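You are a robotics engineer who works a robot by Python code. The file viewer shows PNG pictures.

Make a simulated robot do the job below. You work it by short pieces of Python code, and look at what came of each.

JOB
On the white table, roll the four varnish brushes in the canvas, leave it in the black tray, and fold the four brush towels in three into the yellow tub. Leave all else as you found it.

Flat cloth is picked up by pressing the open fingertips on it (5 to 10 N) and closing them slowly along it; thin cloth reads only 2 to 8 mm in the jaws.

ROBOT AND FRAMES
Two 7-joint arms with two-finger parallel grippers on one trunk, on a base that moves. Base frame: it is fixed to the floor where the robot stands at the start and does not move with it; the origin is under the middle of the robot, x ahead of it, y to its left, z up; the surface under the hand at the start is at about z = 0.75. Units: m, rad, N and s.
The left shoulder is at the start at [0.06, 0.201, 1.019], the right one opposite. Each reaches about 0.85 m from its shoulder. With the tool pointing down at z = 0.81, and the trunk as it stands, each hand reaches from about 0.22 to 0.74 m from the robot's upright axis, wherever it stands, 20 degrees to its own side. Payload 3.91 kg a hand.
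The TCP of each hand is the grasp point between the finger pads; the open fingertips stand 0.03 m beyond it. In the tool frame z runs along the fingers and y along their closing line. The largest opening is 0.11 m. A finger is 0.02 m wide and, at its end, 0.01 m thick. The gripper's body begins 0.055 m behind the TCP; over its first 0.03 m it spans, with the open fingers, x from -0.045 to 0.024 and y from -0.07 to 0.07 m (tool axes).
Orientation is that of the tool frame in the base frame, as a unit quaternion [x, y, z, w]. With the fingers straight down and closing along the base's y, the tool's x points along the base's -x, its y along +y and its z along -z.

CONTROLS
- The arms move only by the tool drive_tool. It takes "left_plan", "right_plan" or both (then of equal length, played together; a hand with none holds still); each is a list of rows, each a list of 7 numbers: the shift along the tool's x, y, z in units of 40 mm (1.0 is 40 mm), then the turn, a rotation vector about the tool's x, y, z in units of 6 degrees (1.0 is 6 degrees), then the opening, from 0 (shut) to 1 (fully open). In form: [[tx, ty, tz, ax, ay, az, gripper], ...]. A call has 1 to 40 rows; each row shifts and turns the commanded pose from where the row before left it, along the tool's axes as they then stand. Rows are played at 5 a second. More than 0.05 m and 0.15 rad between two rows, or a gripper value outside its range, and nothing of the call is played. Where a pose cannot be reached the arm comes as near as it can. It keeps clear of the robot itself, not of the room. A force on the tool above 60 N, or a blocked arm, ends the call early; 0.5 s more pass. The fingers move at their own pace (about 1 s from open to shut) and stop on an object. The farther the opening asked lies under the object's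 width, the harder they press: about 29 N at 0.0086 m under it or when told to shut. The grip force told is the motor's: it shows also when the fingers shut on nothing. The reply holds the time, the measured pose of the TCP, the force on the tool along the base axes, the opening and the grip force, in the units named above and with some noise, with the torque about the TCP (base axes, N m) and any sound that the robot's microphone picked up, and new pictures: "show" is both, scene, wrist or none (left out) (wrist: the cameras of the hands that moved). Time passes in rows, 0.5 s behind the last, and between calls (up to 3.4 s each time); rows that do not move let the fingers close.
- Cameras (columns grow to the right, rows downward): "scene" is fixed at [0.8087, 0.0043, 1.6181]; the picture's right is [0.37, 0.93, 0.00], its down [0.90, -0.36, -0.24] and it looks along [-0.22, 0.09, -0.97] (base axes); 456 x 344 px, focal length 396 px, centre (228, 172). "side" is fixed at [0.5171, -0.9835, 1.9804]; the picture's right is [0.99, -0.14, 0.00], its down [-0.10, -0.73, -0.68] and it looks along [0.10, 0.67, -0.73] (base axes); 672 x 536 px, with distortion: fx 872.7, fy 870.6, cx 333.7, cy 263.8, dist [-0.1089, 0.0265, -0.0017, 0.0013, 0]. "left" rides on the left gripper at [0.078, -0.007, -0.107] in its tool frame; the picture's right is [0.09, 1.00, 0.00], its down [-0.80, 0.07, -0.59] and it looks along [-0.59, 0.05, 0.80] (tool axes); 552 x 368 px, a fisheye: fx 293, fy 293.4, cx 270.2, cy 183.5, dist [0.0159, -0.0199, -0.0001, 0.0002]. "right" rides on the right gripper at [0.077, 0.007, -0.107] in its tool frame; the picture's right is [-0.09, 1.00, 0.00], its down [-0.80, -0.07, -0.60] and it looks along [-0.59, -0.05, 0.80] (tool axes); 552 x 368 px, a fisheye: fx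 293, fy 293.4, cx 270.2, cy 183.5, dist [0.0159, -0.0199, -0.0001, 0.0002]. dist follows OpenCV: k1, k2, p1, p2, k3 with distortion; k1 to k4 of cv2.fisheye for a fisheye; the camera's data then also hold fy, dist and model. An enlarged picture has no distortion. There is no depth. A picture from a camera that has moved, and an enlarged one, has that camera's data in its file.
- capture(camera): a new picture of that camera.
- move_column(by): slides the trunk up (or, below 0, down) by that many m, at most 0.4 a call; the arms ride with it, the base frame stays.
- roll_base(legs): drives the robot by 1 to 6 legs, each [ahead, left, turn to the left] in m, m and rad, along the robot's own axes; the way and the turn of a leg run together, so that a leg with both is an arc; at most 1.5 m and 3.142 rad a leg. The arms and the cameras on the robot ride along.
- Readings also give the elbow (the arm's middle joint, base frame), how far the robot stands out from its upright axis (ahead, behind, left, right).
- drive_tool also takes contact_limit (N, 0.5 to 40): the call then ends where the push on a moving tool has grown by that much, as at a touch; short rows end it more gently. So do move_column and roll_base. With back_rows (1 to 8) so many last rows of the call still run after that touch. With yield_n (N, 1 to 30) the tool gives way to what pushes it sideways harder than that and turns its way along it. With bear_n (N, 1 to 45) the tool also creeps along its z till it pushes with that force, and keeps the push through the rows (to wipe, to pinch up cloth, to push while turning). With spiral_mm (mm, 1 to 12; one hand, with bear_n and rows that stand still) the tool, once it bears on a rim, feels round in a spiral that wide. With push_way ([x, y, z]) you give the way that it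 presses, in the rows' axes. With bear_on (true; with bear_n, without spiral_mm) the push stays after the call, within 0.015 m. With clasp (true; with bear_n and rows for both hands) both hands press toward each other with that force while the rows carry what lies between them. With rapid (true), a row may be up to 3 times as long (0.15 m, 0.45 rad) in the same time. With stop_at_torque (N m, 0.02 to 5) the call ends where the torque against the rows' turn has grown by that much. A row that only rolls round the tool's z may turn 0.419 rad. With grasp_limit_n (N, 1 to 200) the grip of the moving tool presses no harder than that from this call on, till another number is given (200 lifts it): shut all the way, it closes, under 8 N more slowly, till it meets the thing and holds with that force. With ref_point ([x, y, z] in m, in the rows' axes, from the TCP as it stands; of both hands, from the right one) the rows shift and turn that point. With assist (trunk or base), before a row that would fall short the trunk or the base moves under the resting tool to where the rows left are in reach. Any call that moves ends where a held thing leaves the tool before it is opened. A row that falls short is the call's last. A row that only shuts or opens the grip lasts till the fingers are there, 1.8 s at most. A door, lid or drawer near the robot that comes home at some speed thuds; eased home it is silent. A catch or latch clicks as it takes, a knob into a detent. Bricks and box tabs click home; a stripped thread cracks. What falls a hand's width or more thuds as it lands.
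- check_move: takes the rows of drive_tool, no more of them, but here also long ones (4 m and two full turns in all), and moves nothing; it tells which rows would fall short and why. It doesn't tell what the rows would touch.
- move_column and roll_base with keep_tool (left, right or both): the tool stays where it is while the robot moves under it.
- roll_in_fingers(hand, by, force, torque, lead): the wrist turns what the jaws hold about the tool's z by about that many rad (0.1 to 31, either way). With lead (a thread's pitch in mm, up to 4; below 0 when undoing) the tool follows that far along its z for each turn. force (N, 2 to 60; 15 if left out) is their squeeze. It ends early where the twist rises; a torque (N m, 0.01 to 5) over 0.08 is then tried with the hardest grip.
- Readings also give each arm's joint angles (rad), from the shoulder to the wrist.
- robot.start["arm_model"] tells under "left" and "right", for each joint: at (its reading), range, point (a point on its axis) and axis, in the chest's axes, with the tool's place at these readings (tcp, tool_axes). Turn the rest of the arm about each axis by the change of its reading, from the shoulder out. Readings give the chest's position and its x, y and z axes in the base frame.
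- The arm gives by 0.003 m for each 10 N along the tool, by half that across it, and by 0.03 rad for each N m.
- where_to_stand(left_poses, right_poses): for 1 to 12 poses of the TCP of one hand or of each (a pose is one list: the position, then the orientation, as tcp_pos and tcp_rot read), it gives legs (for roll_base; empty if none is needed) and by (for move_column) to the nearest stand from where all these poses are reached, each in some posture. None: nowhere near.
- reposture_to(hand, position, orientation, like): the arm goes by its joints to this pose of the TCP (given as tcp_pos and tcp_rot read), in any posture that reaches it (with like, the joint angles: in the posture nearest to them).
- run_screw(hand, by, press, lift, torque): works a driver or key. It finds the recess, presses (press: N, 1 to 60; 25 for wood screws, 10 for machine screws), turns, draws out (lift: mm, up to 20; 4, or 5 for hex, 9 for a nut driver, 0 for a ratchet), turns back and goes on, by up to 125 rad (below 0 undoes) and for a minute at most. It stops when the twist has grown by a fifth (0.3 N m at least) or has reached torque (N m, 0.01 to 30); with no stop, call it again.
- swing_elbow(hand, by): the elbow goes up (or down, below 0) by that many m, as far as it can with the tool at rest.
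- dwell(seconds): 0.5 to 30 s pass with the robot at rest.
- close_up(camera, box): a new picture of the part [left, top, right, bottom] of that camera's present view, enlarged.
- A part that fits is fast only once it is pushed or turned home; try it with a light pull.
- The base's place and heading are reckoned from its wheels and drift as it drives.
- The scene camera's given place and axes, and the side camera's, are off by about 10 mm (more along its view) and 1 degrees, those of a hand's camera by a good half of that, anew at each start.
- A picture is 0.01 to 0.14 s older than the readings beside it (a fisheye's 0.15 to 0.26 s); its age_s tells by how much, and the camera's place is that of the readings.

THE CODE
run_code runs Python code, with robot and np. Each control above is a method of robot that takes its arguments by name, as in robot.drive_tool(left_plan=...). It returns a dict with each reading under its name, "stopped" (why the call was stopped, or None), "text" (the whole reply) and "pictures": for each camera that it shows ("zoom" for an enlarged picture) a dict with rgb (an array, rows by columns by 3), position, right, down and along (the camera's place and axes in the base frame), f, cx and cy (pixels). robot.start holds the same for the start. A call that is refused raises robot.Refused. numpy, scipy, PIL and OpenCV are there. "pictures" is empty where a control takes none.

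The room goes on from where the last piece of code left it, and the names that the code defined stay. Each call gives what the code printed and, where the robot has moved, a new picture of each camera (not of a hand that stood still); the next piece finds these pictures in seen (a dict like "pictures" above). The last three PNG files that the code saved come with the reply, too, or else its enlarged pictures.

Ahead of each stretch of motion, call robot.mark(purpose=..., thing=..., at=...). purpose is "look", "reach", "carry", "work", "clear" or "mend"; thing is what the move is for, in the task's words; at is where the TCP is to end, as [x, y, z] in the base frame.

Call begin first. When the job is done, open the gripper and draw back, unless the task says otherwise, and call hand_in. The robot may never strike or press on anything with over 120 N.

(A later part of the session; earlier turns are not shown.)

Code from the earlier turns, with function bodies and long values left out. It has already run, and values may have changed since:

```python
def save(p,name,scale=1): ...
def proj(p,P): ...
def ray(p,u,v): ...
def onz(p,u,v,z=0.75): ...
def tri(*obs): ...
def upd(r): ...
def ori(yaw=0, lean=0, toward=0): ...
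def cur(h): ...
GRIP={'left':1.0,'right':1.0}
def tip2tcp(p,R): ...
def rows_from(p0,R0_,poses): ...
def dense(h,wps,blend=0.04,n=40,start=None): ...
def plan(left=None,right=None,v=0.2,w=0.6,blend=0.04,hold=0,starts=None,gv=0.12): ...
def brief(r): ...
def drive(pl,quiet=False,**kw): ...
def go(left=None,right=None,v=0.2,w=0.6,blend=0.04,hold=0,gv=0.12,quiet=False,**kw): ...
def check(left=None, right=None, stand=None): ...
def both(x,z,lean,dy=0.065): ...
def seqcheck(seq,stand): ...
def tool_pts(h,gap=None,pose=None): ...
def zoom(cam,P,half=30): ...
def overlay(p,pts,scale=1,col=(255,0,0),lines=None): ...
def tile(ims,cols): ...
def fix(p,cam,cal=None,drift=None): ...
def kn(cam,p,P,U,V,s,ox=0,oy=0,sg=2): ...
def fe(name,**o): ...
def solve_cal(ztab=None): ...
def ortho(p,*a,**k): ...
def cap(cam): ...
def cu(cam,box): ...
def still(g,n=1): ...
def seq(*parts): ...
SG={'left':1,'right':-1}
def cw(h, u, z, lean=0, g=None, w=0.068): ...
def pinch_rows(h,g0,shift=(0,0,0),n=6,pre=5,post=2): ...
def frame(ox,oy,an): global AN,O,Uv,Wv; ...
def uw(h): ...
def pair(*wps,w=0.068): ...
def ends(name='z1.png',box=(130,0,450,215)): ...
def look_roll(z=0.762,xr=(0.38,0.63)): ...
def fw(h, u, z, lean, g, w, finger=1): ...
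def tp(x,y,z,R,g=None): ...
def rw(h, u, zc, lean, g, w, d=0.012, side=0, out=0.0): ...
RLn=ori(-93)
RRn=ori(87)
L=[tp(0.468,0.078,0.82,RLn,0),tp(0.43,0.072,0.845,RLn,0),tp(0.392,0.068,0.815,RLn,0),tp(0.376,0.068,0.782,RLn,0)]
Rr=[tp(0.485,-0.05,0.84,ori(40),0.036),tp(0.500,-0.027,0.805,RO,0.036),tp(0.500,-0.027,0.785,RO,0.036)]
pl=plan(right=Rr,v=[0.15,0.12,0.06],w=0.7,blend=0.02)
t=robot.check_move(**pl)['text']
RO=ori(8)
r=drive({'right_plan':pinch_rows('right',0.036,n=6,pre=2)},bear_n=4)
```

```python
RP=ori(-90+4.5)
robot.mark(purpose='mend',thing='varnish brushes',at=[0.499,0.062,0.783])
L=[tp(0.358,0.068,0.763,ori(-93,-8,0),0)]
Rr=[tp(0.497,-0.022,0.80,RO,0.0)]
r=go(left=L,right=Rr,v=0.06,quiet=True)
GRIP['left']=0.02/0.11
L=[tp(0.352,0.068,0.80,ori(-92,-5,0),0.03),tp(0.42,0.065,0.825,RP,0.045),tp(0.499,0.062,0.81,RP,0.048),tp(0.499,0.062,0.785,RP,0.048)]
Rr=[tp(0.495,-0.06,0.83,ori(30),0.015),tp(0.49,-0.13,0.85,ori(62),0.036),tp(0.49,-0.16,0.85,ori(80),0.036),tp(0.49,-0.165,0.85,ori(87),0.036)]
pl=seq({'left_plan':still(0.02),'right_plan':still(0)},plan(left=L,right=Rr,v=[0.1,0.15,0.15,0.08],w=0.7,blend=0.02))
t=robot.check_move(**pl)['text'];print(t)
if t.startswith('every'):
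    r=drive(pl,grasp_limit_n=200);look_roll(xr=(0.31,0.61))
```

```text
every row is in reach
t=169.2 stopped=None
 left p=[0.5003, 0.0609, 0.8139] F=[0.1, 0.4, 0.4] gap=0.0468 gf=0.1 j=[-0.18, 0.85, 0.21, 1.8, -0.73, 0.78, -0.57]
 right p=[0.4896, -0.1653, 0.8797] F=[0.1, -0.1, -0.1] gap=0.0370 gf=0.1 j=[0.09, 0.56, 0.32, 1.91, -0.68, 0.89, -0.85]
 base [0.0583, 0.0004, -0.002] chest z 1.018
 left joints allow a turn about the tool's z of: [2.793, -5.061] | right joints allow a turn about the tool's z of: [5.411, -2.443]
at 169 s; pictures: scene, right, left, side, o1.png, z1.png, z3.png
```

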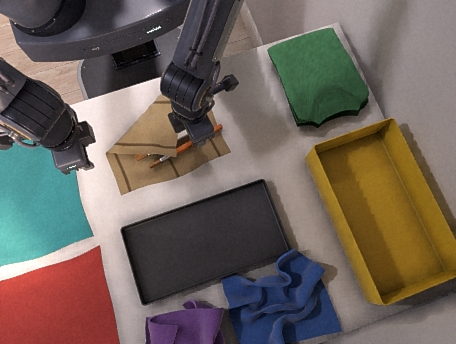

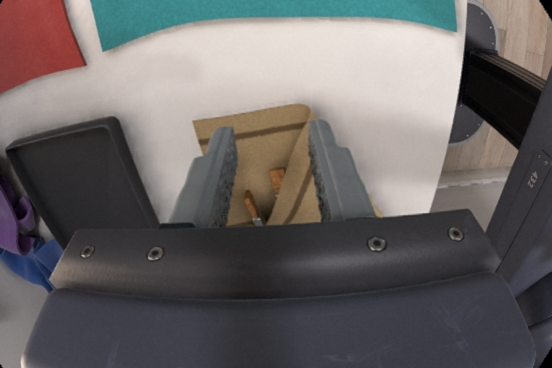

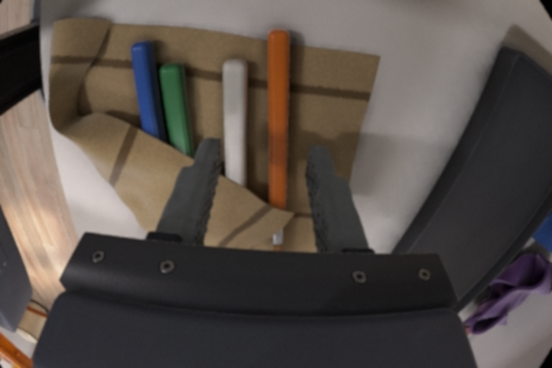

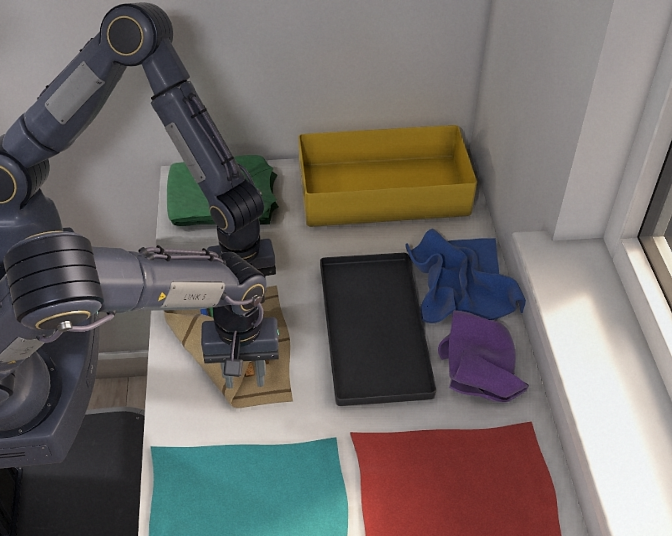

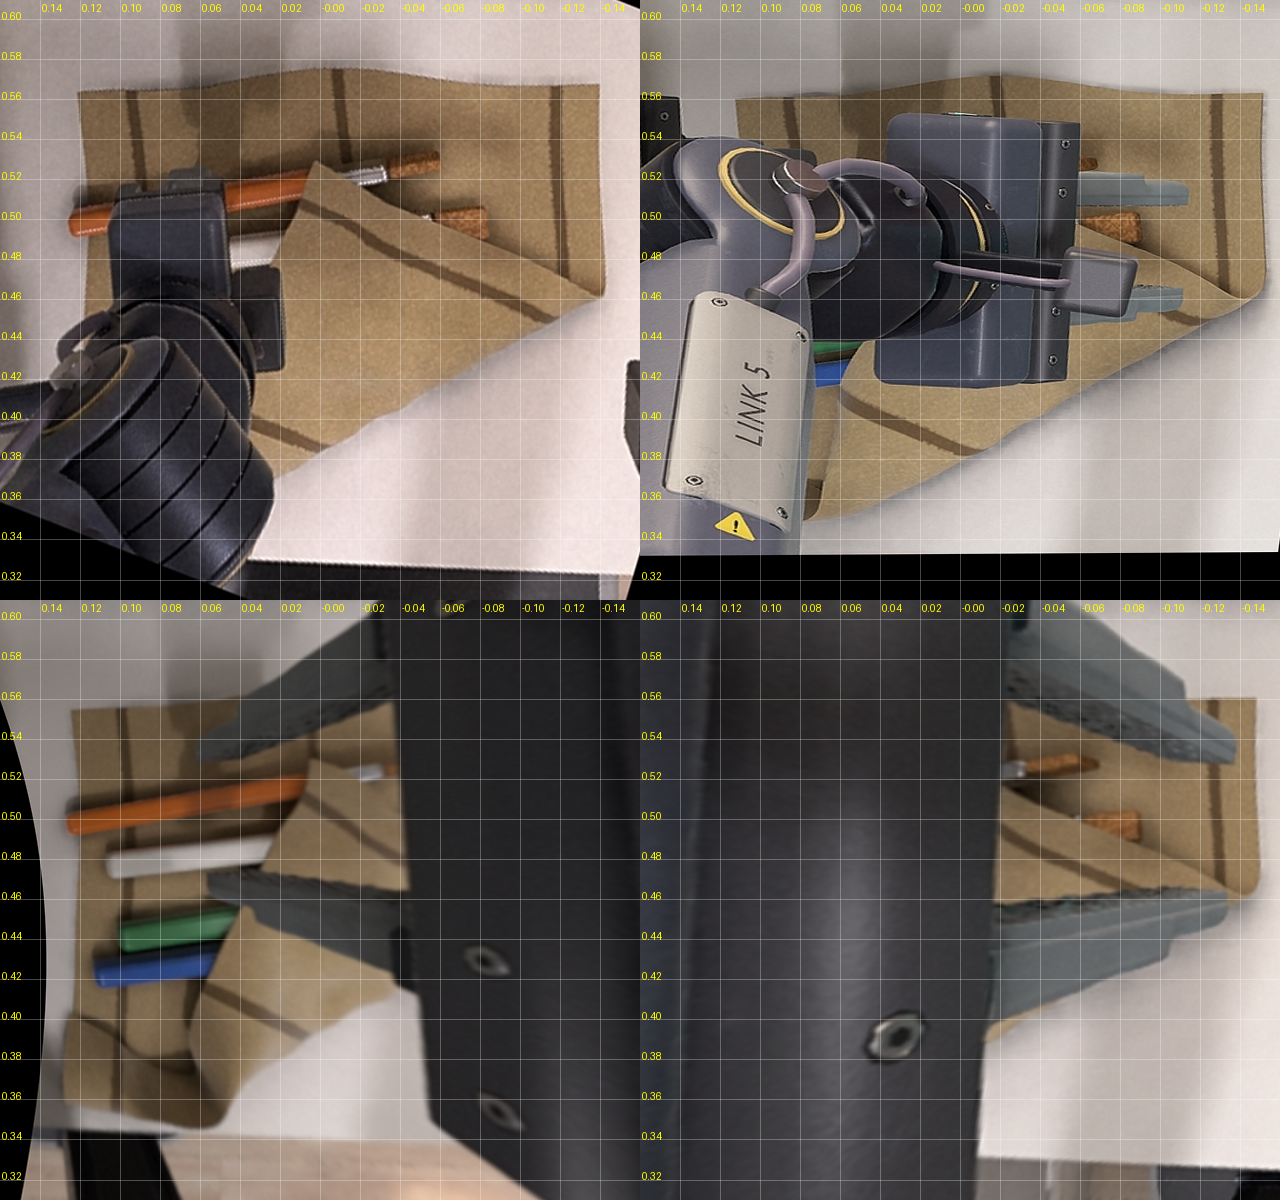

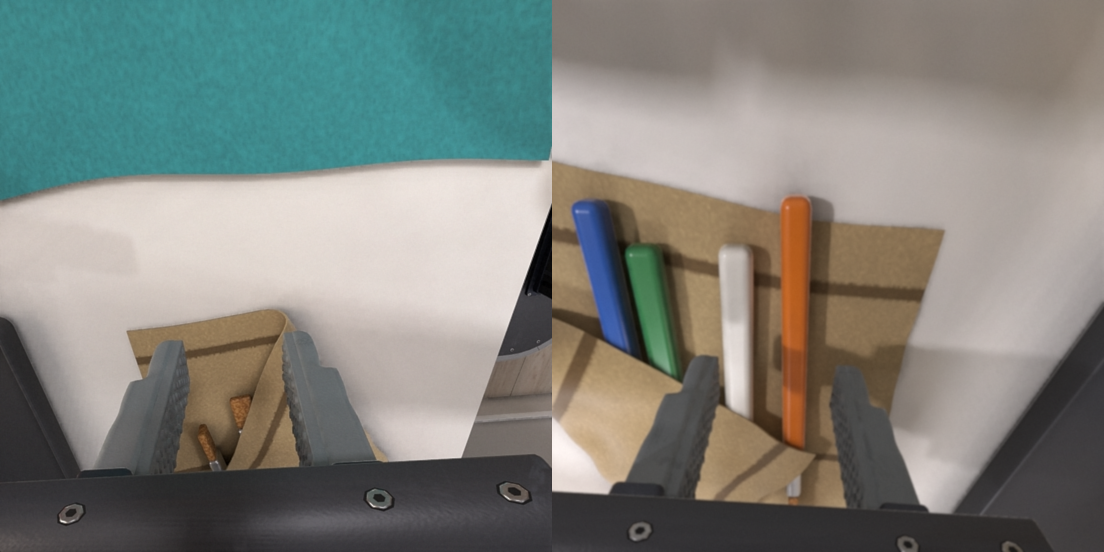

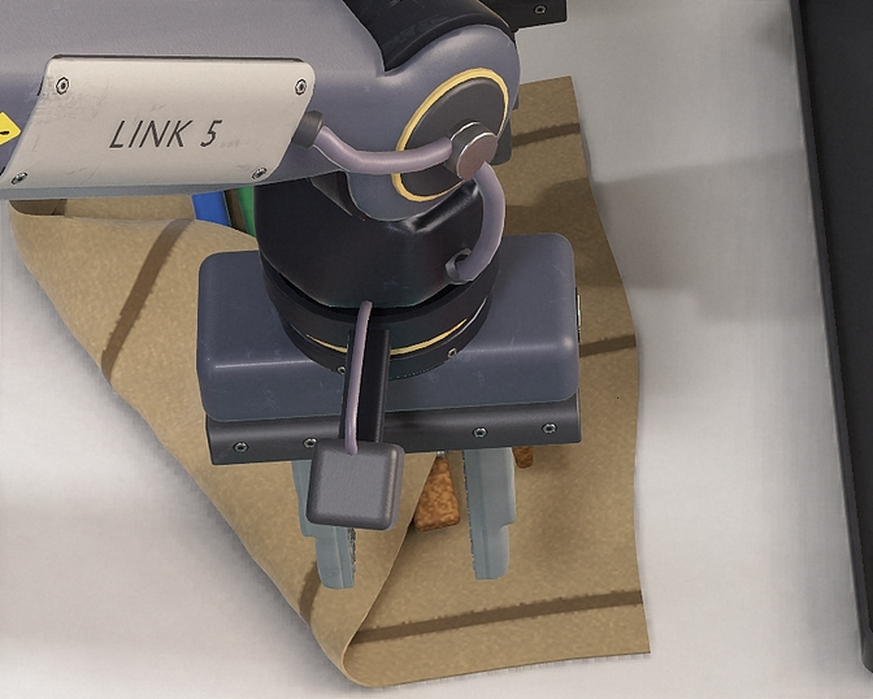

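```python
RP=ori(-90+6)
r=drive(seq(plan(left=[tp(0.494,0.062,0.772,RP,0.048),tp(0.494,0.062,0.7535,RP,0.048)],v=0.06,blend=0.005),{'left_plan':still(0.032)+still(0)}),grasp_limit_n=14)
if 0.02<r['left_finger_gap']<0.032:
    robot.mark(purpose='mend',thing='canvas',at=[0.47,0.04,0.86])
    RQ=ori(-90+2)
    L=[tp(0.485,0.058,0.778,RP,0),tp(0.42,0.035,0.795,RQ,0),tp(0.35,0.025,0.80,RQ,0),tp(0.335,0.025,0.86,RQ,0),tp(0.40,0.035,0.875,RQ,0),tp(0.47,0.04,0.845,RQ,0)]
    pl=plan(left=L,v=[0.06,0.09,0.09,0.09,0.14,0.14],blend=0.025)
    t=robot.check_move(**pl)['text'];print(t)
    if t.startswith('every'): r=drive(pl)
look_roll(xr=(0.31,0.61))
```

```text
t=176.4 stopped=None
 left p=[0.4933, 0.0621, 0.784] F=[0.3, 0.3, -0.3] gap=0.0252 gf=14.0 j=[-0.2, 0.91, 0.15, 1.83, -0.78, 0.68, -0.49]
 right p=[0.4897, -0.165, 0.8797] F=[0.1, -0.1, 0.0] gap=0.0370 gf=0.0 j=[0.09, 0.56, 0.32, 1.91, -0.68, 0.89, -0.85]
 base [0.0583, 0.0003, -0.002] chest z 1.018
 left joints allow a turn about the tool's z of: [2.793, -5.061]
every row is in reach
t=180.8 stopped=None
 left p=[0.4699, 0.0405, 0.8744] F=[-0.1, 0.1, -0.4] gap=0.0252 gf=14.0 j=[-0.26, 0.7, 0.26, 1.86, -0.63, 0.87, -0.58]
 right p=[0.4895, -0.165, 0.8798] F=[-0.1, -0.1, 0.0] gap=0.0370 gf=0.0 j=[0.09, 0.56, 0.32, 1.91, -0.68, 0.89, -0.85]
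 base [0.0583, 0.0003, -0.002] chest z 1.018
 left joints allow a turn about the tool's z of: [2.793, -5.061]
at 182 s; pictures: scene, left, side, o1.png, z1.png, z3.png
```

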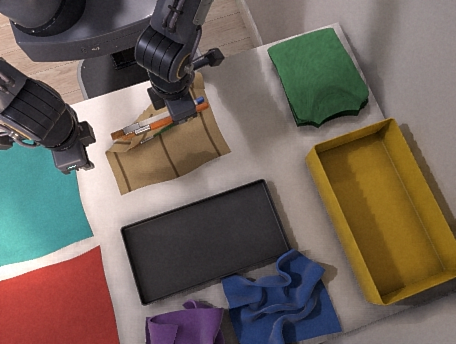

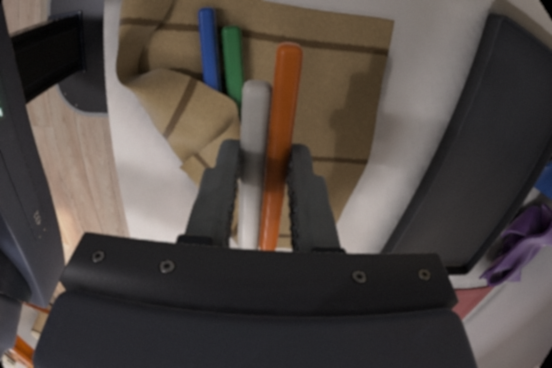

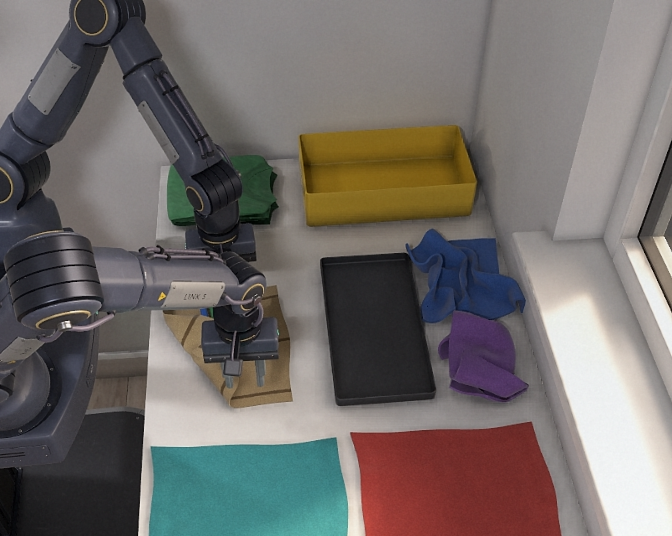

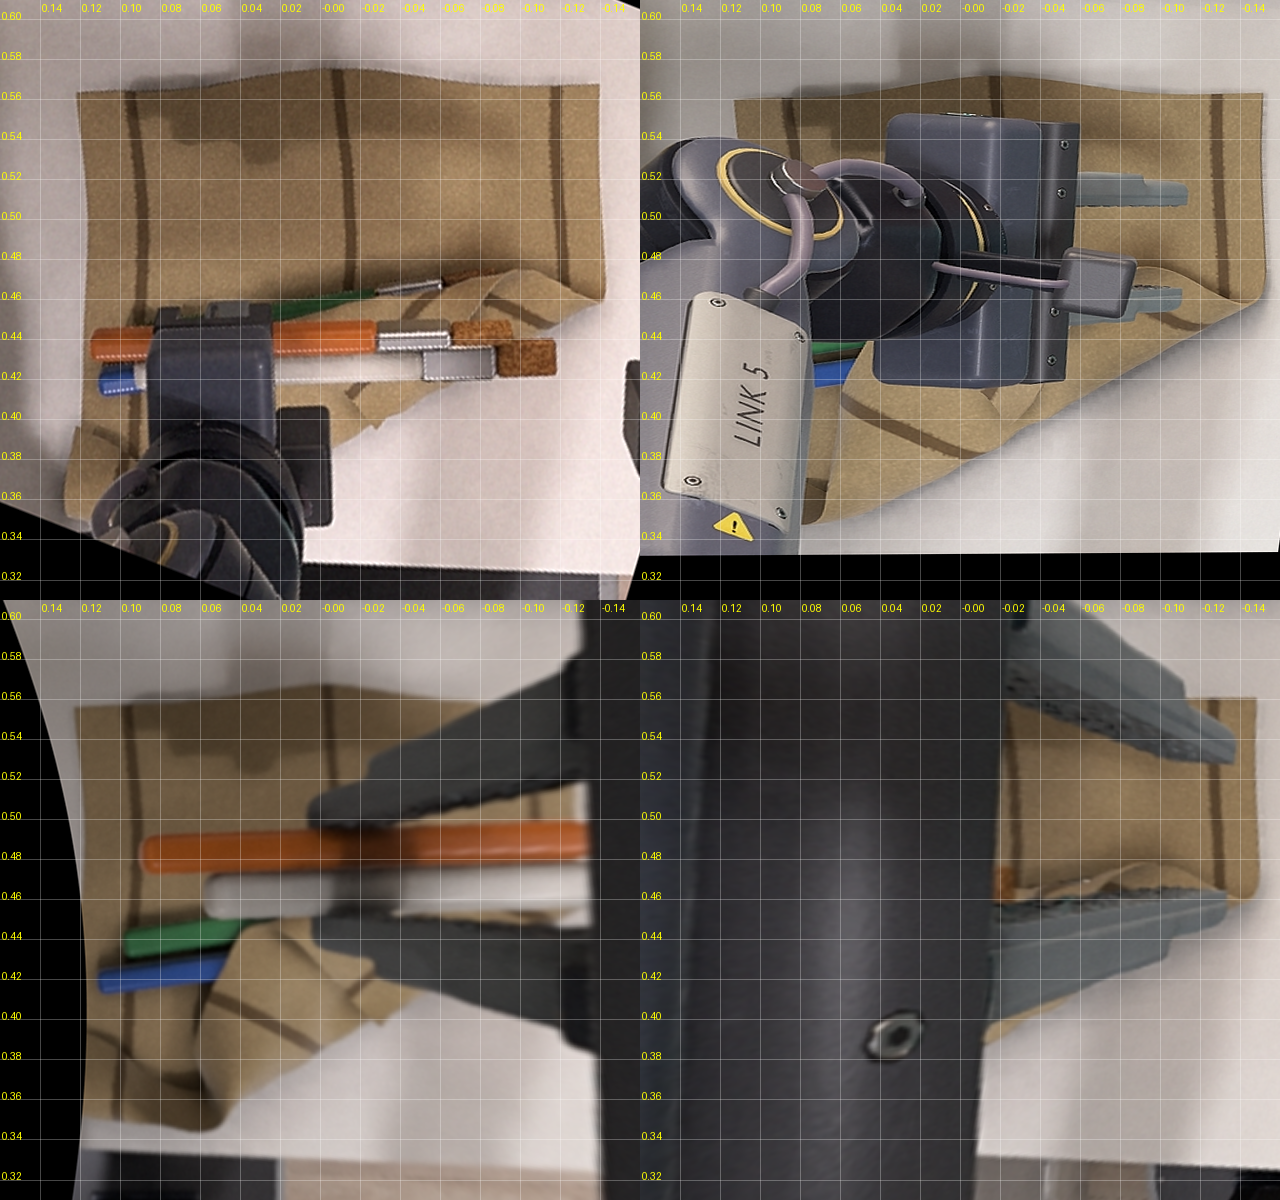

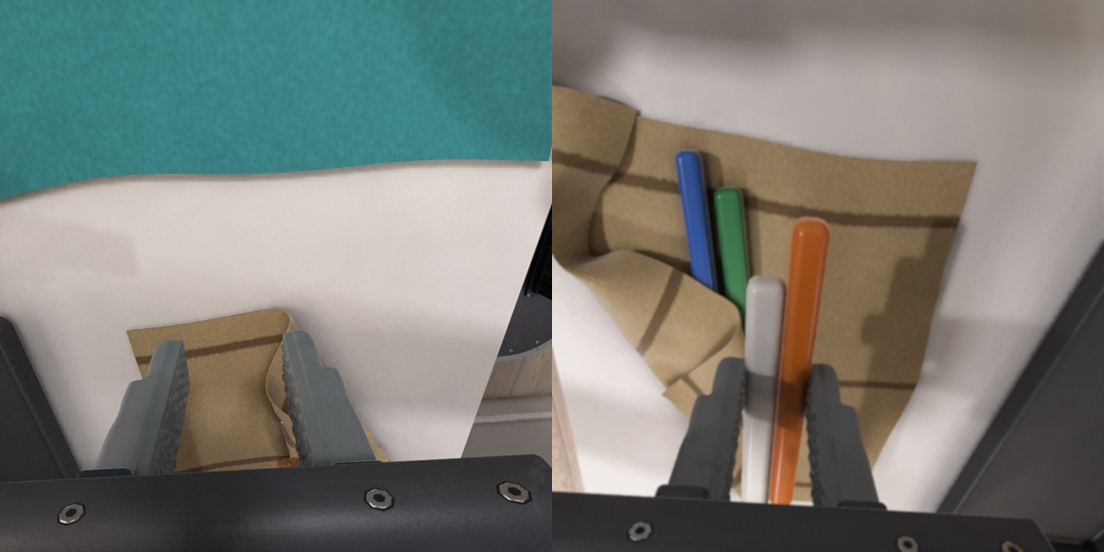

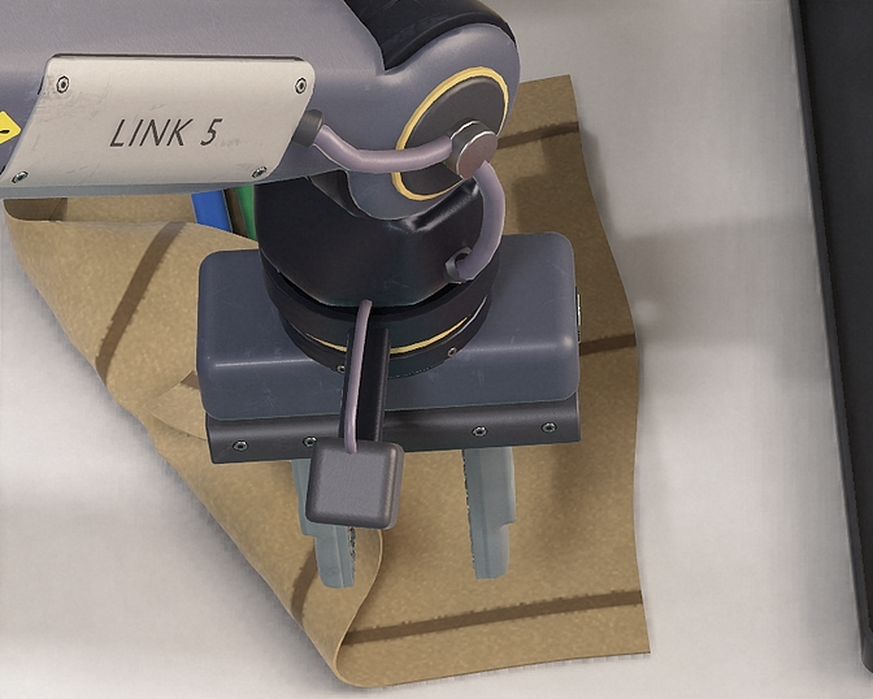

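```python
RT=ori(-90-1.9)
robot.mark(purpose='mend',thing='varnish brushes',at=[0.674,0.045,0.787])
L=[tp(0.62,0.045,0.825,RT,0),tp(0.674,0.045,0.80,RT,0),tp(0.674,0.045,0.765,RT,0)]
r=go(left=L,v=[0.2,0.12,0.07],blend=0.025,quiet=True)
r=go(left=[tp(0.674,0.045,0.752,RT,0)],v=0.02,contact_limit=2.5)
robot.mark(purpose='mend',thing='varnish brushes',at=[0.433,0.082,0.783])
GRIP['left']=0.036/0.11
RG=ori(-90+9)
L=[tp(0.674,0.045,0.80,RT,0.038),tp(0.46,0.08,0.815,RG,0.048),tp(0.434,0.082,0.80,RG,0.048),tp(0.434,0.082,0.78,RG,0.048)]
r=drive(seq({'left_plan':still(0.036)},plan(left=L,v=[0.1,0.2,0.12,0.07],blend=0.025)),grasp_limit_n=200)
look_roll(xr=(0.31,0.61))
```

```text
t=185.9 stopped=stopped in row 5 (left hand): the force on the tool changed by as much as was asked; the commanded pose now lies on the row's line, as far along as the tool got
 left p=[0.6743, 0.0448, 0.7875] F=[0.1, 0.6, 0.1] gap=0.0252 gf=14.0 j=[-0.14, 1.25, 0.23, 0.97, -0.64, 1.1, -1.03]
 right p=[0.4898, -0.165, 0.8797] F=[0.0, -0.1, 0.1] gap=0.0370 gf=0.0 j=[0.09, 0.56, 0.32, 1.91, -0.68, 0.89, -0.84]
 base [0.0583, 0.0003, -0.002] chest z 1.018
 left joints allow a turn about the tool's z of: [2.094, -4.538] | stopped in row 5 (left hand): the force on the tool changed by as much as was asked; the commanded pose now lies on the row's line, as far along as the tool got
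t=189.1 stopped=None
 left p=[0.433, 0.0846, 0.8089] F=[0.3, 0.3, 0.2] gap=0.0482 gf=0.1 j=[-0.28, 0.74, 0.07, 2.07, -0.75, 0.58, -0.4]
 right p=[0.4897, -0.1649, 0.8797] F=[-0.1, -0.1, 0.0] gap=0.0370 gf=0.1 j=[0.09, 0.56, 0.32, 1.91, -0.68, 0.89, -0.85]
 base [0.0583, 0.0004, -0.002] chest z 1.018
 left joints allow a turn about the tool's z of: [2.967, -5.061]
at 189 s; pictures: scene, left, side, o1.png, z1.png, z3.png
```

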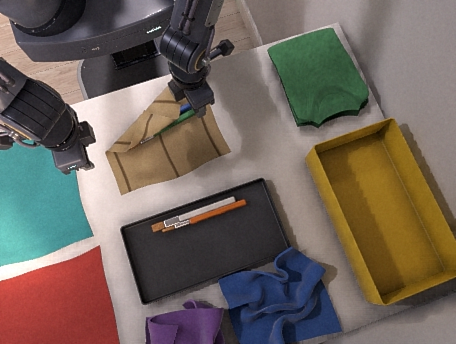

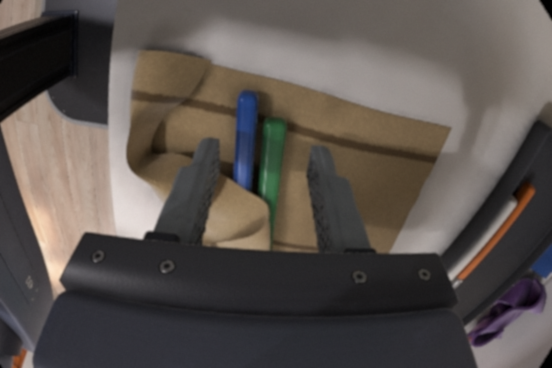

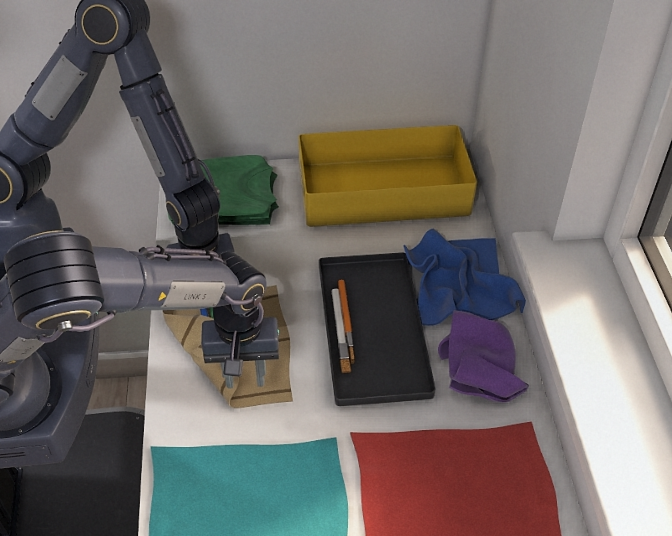

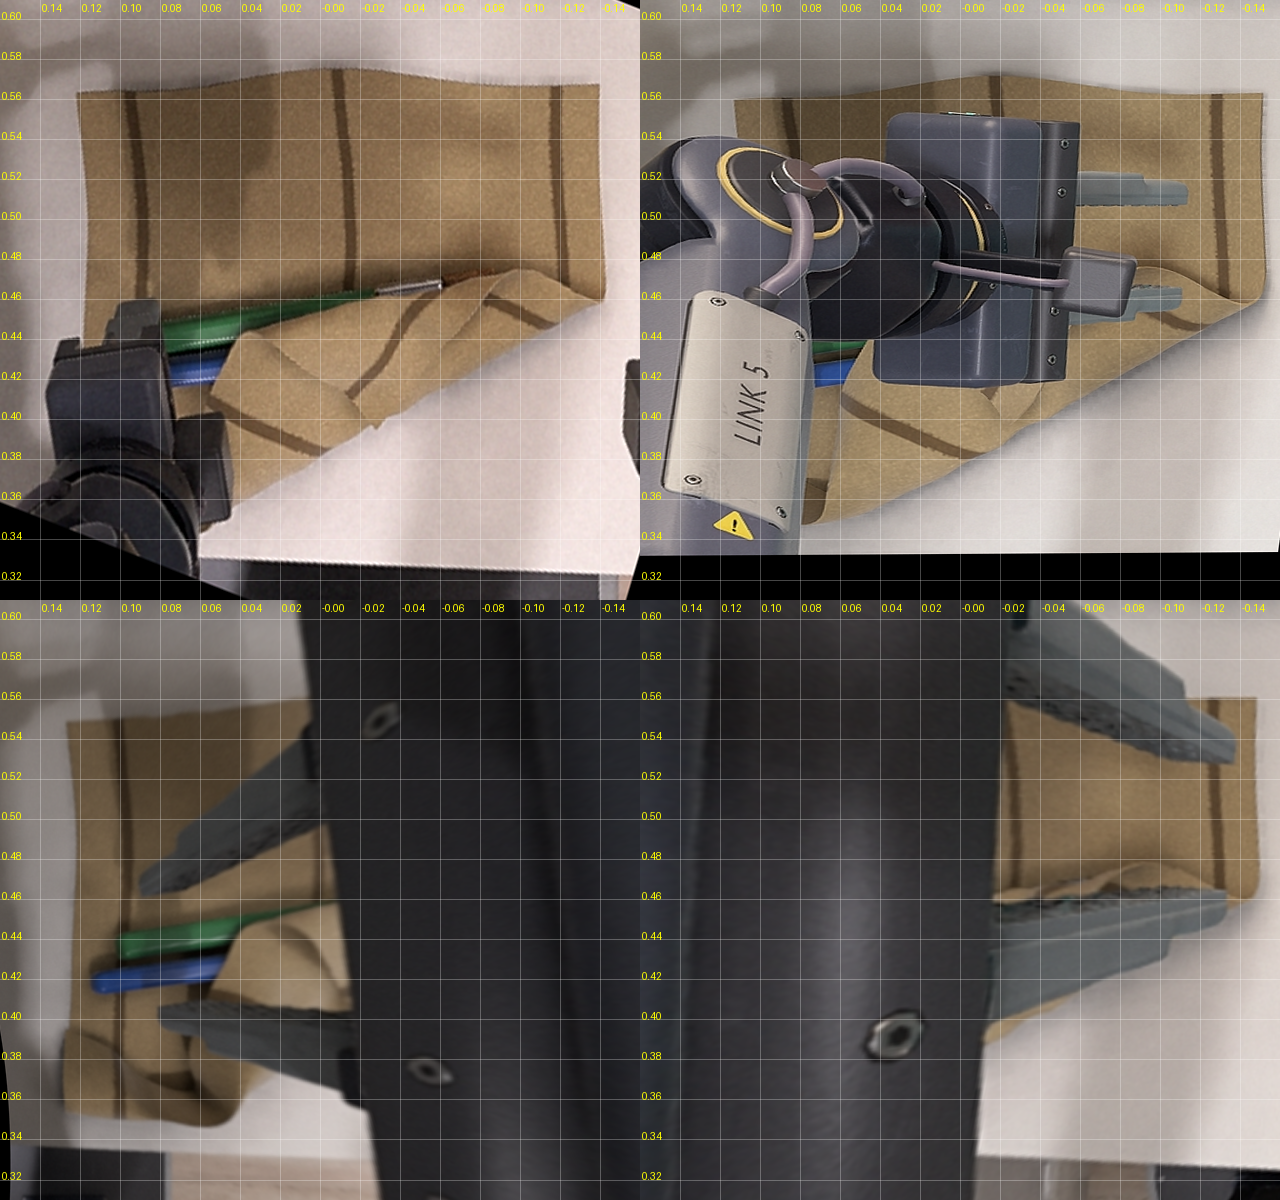

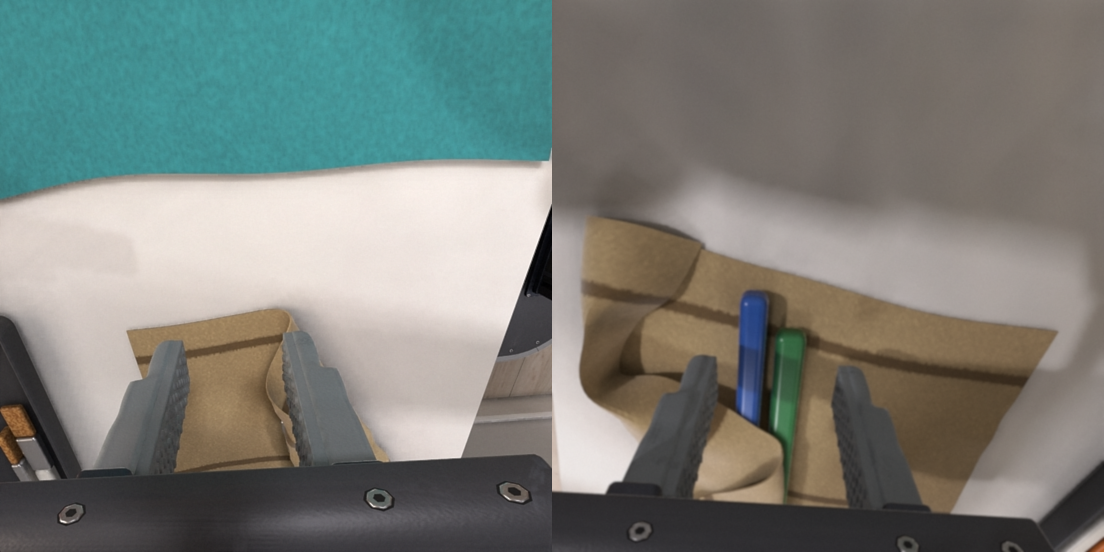

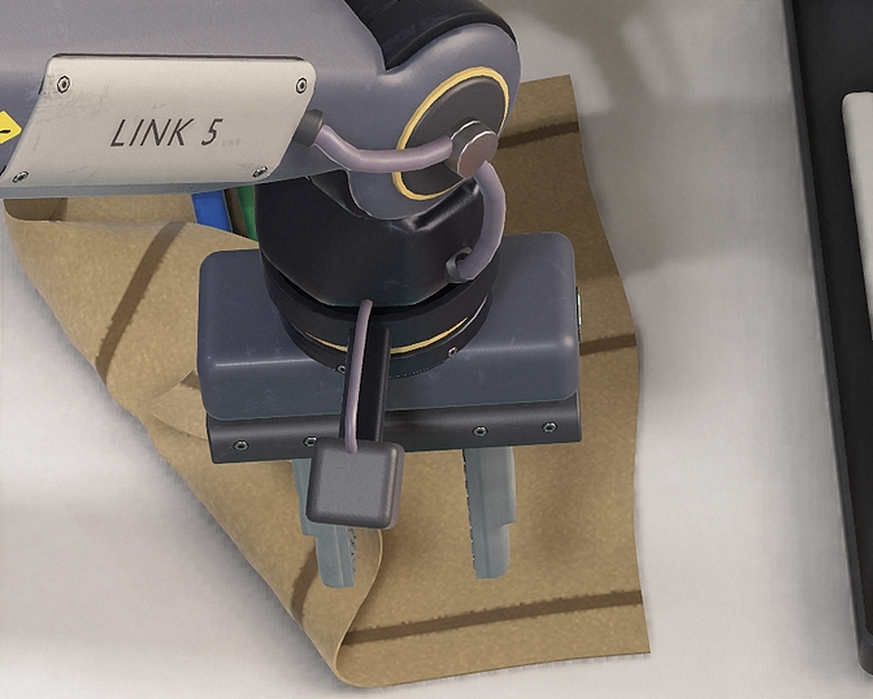

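```python
r=drive(seq(plan(left=[tp(0.4335,0.075,0.77,RG,0.048),tp(0.4335,0.075,0.7535,RG,0.048)],v=0.06,blend=0.005),{'left_plan':still(0.034)+still(0)}),grasp_limit_n=22)
if 0.02<r['left_finger_gap']<0.034:
    L=[tp(0.445,0.078,0.758,RG,0),tp(0.51,0.085,0.765,ori(-85),0),tp(0.56,0.08,0.815,ori(-88),0),tp(0.70,0.07,0.82,RT,0),tp(0.722,0.07,0.80,RT,0),tp(0.722,0.07,0.772,RT,0)]
    pl=plan(left=L,v=[0.05,0.08,0.15,0.2,0.12,0.07],blend=0.025)
    t=robot.check_move(**pl)['text'];print(t)
    if t.startswith('every'):
        r=drive(pl);r=go(left=[tp(0.722,0.07,0.752,RT,0)],v=0.02,contact_limit=2.5)
look_roll(xr=(0.31,0.61))
```

```text
t=195.9 stopped=None
 left p=[0.4336, 0.0743, 0.7835] F=[0.4, 0.3, 1.7] gap=0.0250 gf=19.5 j=[-0.3, 0.82, 0.04, 2.05, -0.78, 0.52, -0.36]
 right p=[0.4896, -0.165, 0.8797] F=[0.1, -0.1, 0.1] gap=0.0370 gf=0.0 j=[0.09, 0.56, 0.32, 1.91, -0.68, 0.89, -0.85]
 base [0.0583, 0.0003, -0.002] chest z 1.018
 left joints allow a turn about the tool's z of: [2.967, -5.061]
every row is in reach
t=200.1 stopped=None
 left p=[0.7218, 0.0704, 0.8038] F=[0.1, 0.0, -0.4] gap=0.0250 gf=19.3 j=[-0.13, 1.34, 0.23, 0.68, -0.61, 1.25, -1.18]
 right p=[0.4897, -0.165, 0.8797] F=[0.0, 0.0, -0.1] gap=0.0370 gf=0.1 j=[0.09, 0.56, 0.32, 1.91, -0.68, 0.89, -0.84]
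 base [0.0583, 0.0003, -0.002] chest z 1.018
 left joints allow a turn about the tool's z of: [1.92, -4.363]
t=202.0 stopped=stopped in row 7 (left hand): the force on the tool changed by as much as was asked; the commanded pose now lies on the row's line, as far along as the tool got
 left p=[0.7225, 0.0702, 0.7876] F=[-0.1, 0.5, 0.0] gap=0.0250 gf=20.4 j=[-0.12, 1.37, 0.23, 0.67, -0.61, 1.24, -1.2]
 right p=[0.4897, -0.165, 0.8797] F=[0.0, 0.1, 0.1] gap=0.0370 gf=0.0 j=[0.09, 0.56, 0.32, 1.91, -0.68, 0.89, -0.84]
 base [0.0583, 0.0003, -0.002] chest z 1.018
 left joints allow a turn about the tool's z of: [1.92, -4.538] | stopped in row 7 (left hand): the force on the tool changed by as much as was asked; the commanded pose now lies on the row's line, as far along as the tool got
at 203 s; pictures: scene, left, side, o1.png, z1.png, z3.png
```

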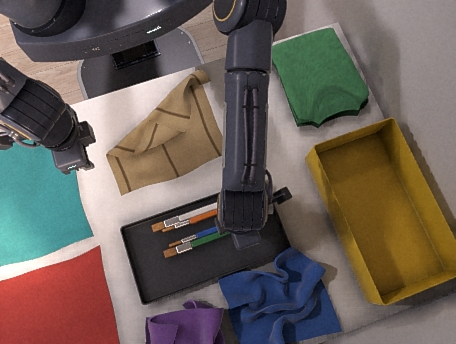

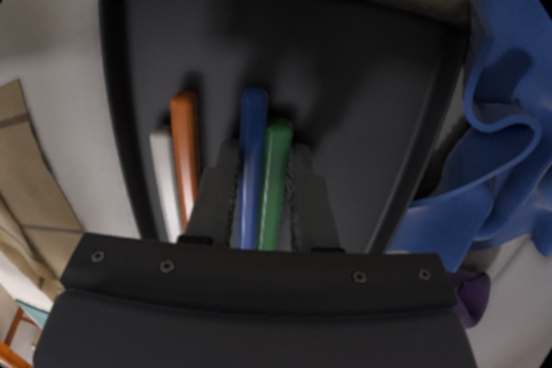

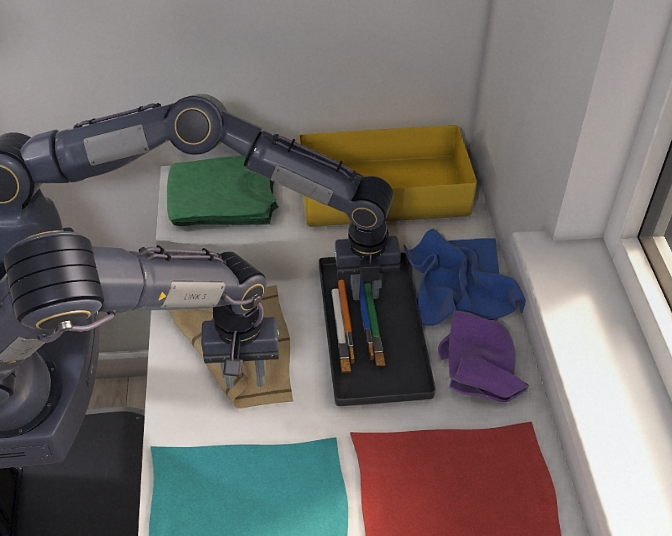

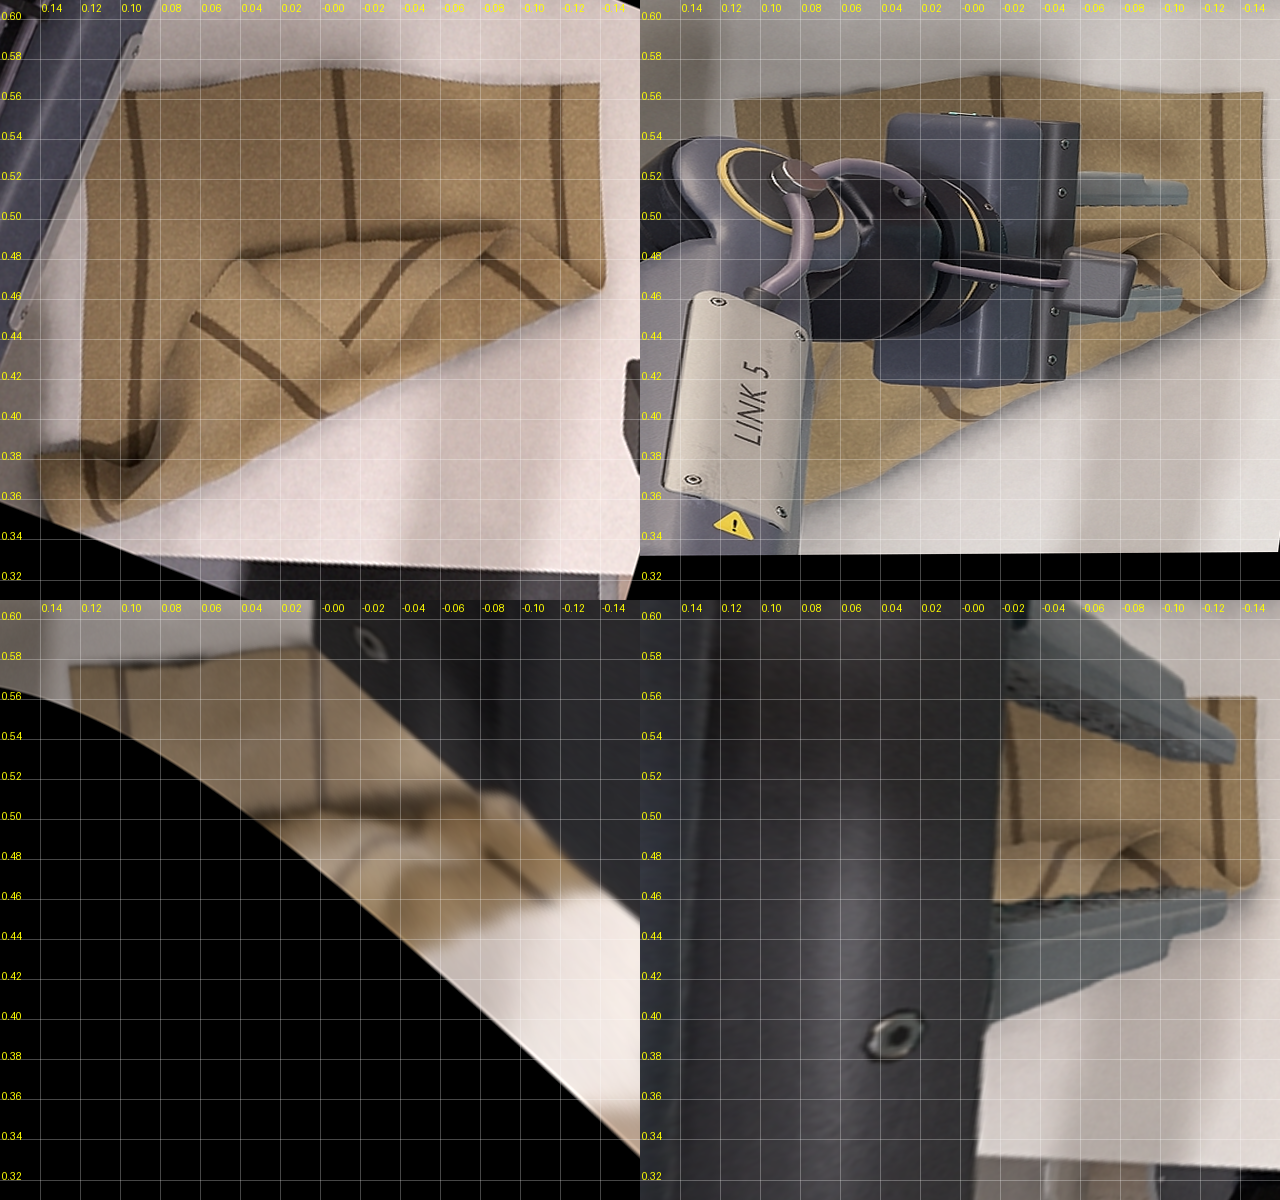

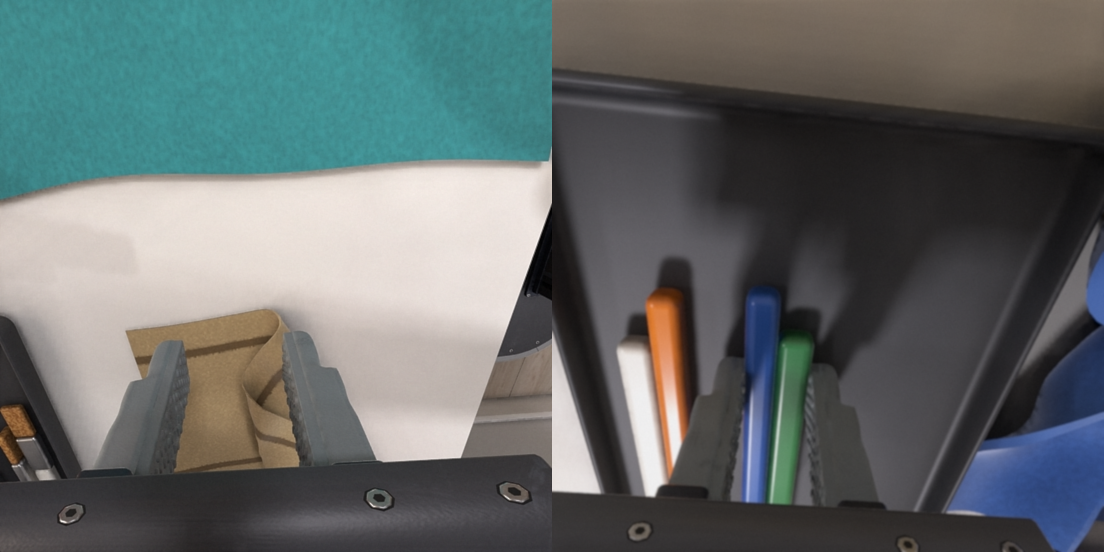

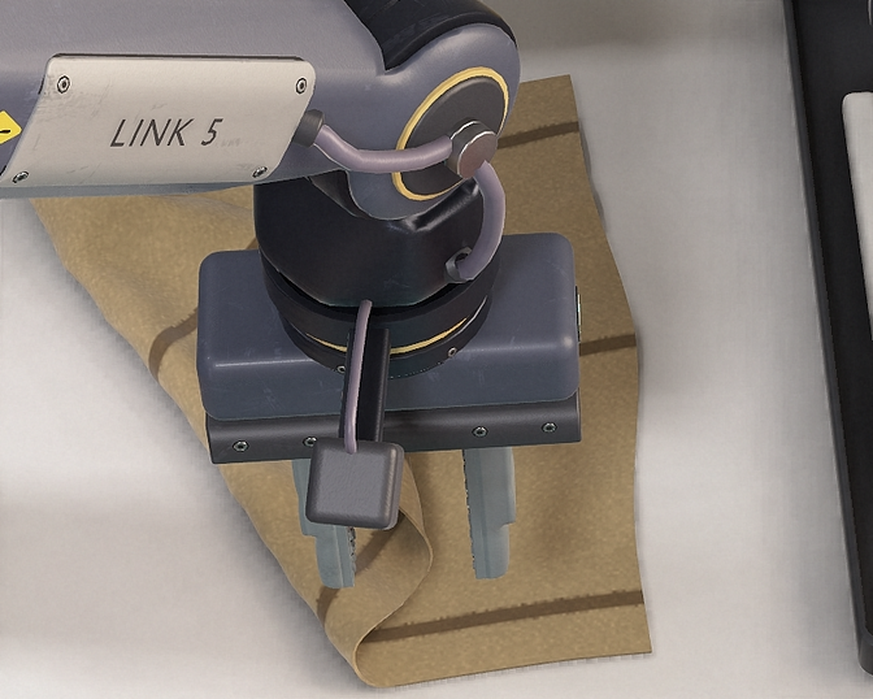

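```python
RL0,RR0=ori(-90),ori(90)
robot.mark(purpose='mend',thing='canvas',at=[0.532,0.083,0.782])
GRIP['left']=0.034/0.11
L=[tp(0.722,0.07,0.80,RT,0.036),tp(0.56,0.083,0.81,RL0,0.04),tp(0.531,0.083,0.79,RL0,0.04),tp(0.531,0.083,0.7535,RL0,0.04)]
Rr=[tp(0.495,-0.155,0.845,ori(88),0.037),tp(0.525,-0.115,0.815,RR0,0.04),tp(0.533,-0.107,0.79,RR0,0.04),tp(0.533,-0.107,0.7535,RR0,0.04)]
r=drive(seq({'left_plan':still(0.034),'right_plan':still(0.036)},plan(left=L,right=Rr,v=[0.1,0.2,0.12,0.07],blend=0.02)),grasp_limit_n=200,quiet=True)
r=drive({h+'_plan':pinch_rows(h,0.04,[-0.008,0,0],n=6) for h in('left','right')},bear_n=8)
ends()
```

```text
t=209.4 stopped=None
 left p=[0.5235, 0.0814, 0.7817] F=[1.0, -0.2, 8.9] gap=0.0028 gf=3.6 j=[-0.16, 0.92, 0.12, 1.74, -0.7, 0.7, -0.74]
 right p=[0.5271, -0.1064, 0.7815] F=[2.3, 0.2, 8.5] gap=0.0024 gf=20.4 j=[-0.03, 0.9, 0.22, 1.75, -0.82, 0.73, -0.72]
 base [0.0583, 0.0004, -0.002] chest z 1.018
 left joints allow a turn about the tool's z of: [2.618, -5.061] | right joints allow a turn about the tool's z of: [5.236, -2.443]
at 209 s; pictures: scene, right, left, side, z1.png
```

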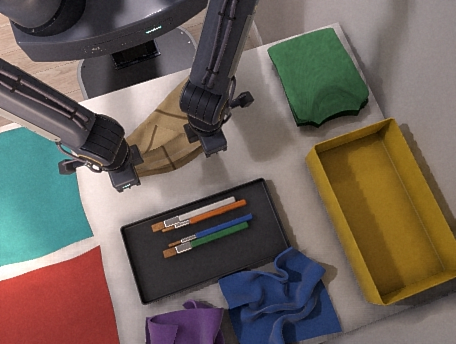

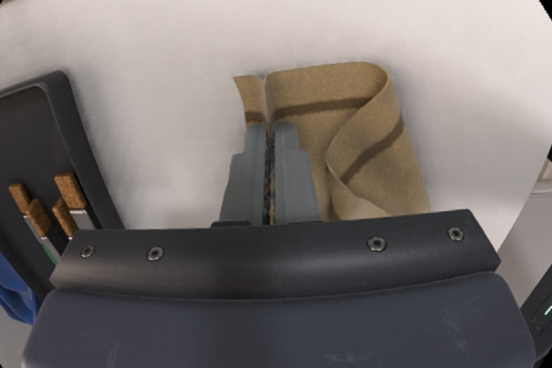

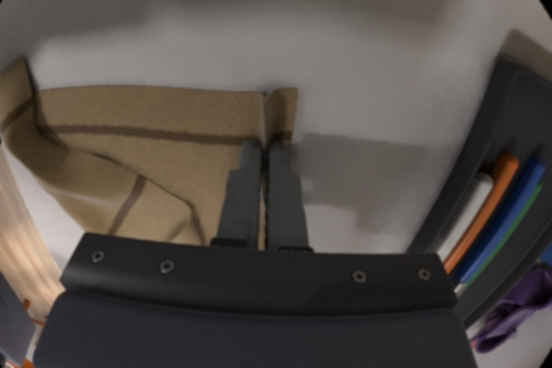

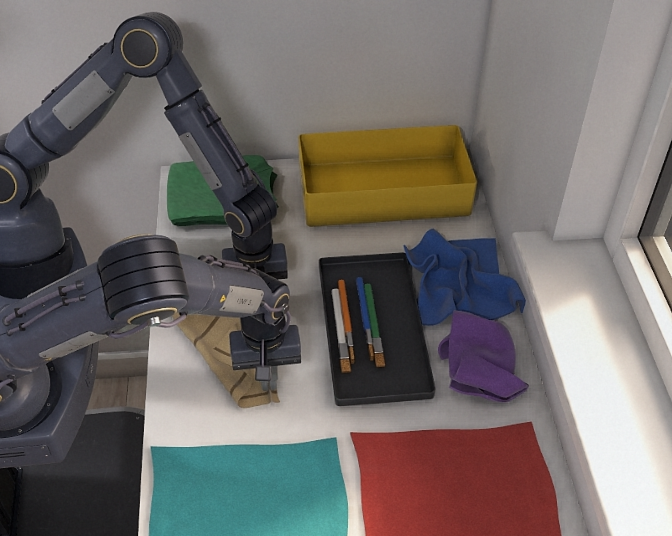

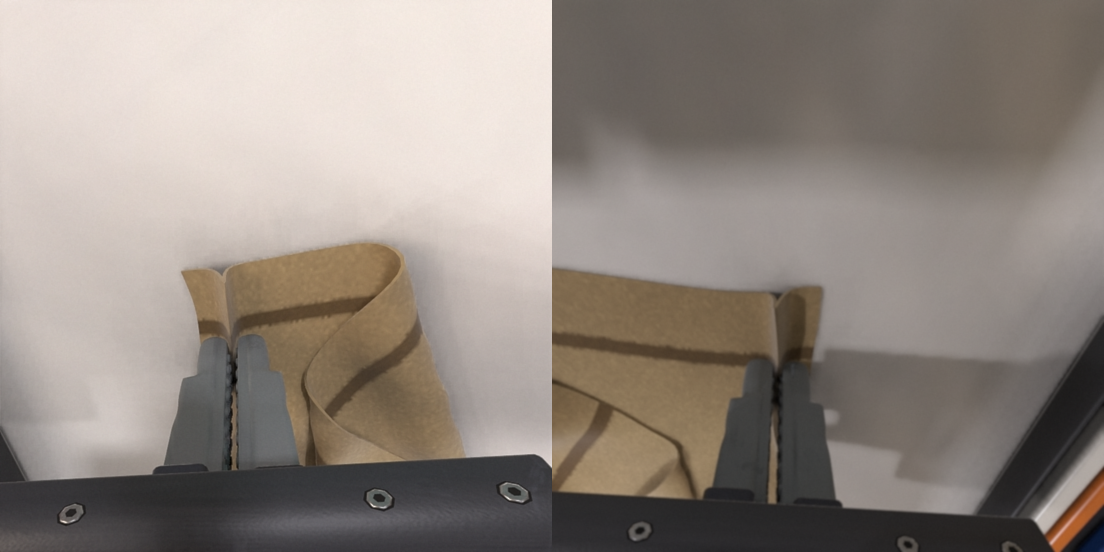

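```python
YL,YR=0.091,-0.097
def two(*wps,yl=None,yr=None,yaw=0):
    out={}
    for h,y in(('left',YL if yl is None else yl),('right',YR if yr is None else yr)):
        out[h]=[tp(w[0]-y*np.tan(np.radians(yaw)),y,w[1],ori(-90*SG[h]+yaw,w[2],yaw),w[3] if len(w)>3 else None) for w in wps]
    return out
robot.mark(purpose='mend',thing='canvas',at=[0.36,YR,1.03])
W=two((0.51,0.80,0,0),(0.43,0.93,0,0),(0.36,1.0,0,0))
pl=seq({h+'_plan':still(0) for h in GRIP},plan(**W,v=[0.1,0.16,0.16],blend=0.05))
t=robot.check_move(**pl)['text'];print(t)
if t.startswith('every'):
    r=drive(pl);save(cu('side',[80,170,340,430]),'z1.png',1.3);save(cu('scene',[40,0,270,170]),'z2.png',2)
```

```text
every row is in reach
t=213.0 stopped=None
 left p=[0.3616, 0.0915, 1.0272] F=[0.2, 0.2, 0.0] gap=0.0026 gf=3.5 j=[-0.28, 0.13, 0.38, 2.04, -0.33, 1.24, -0.77]
 right p=[0.3591, -0.0952, 1.0279] F=[0.0, 0.1, 0.1] gap=0.0024 gf=20.7 j=[-0.16, 0.12, 0.51, 2.05, -0.35, 1.24, -0.74]
 base [0.0583, 0.0003, -0.002] chest z 1.018
 left joints allow a turn about the tool's z of: [2.269, -3.84] | right joints allow a turn about the tool's z of: [3.665, -2.269]
at 213 s; pictures: scene, right, left, side, z1.png, z2.png
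```

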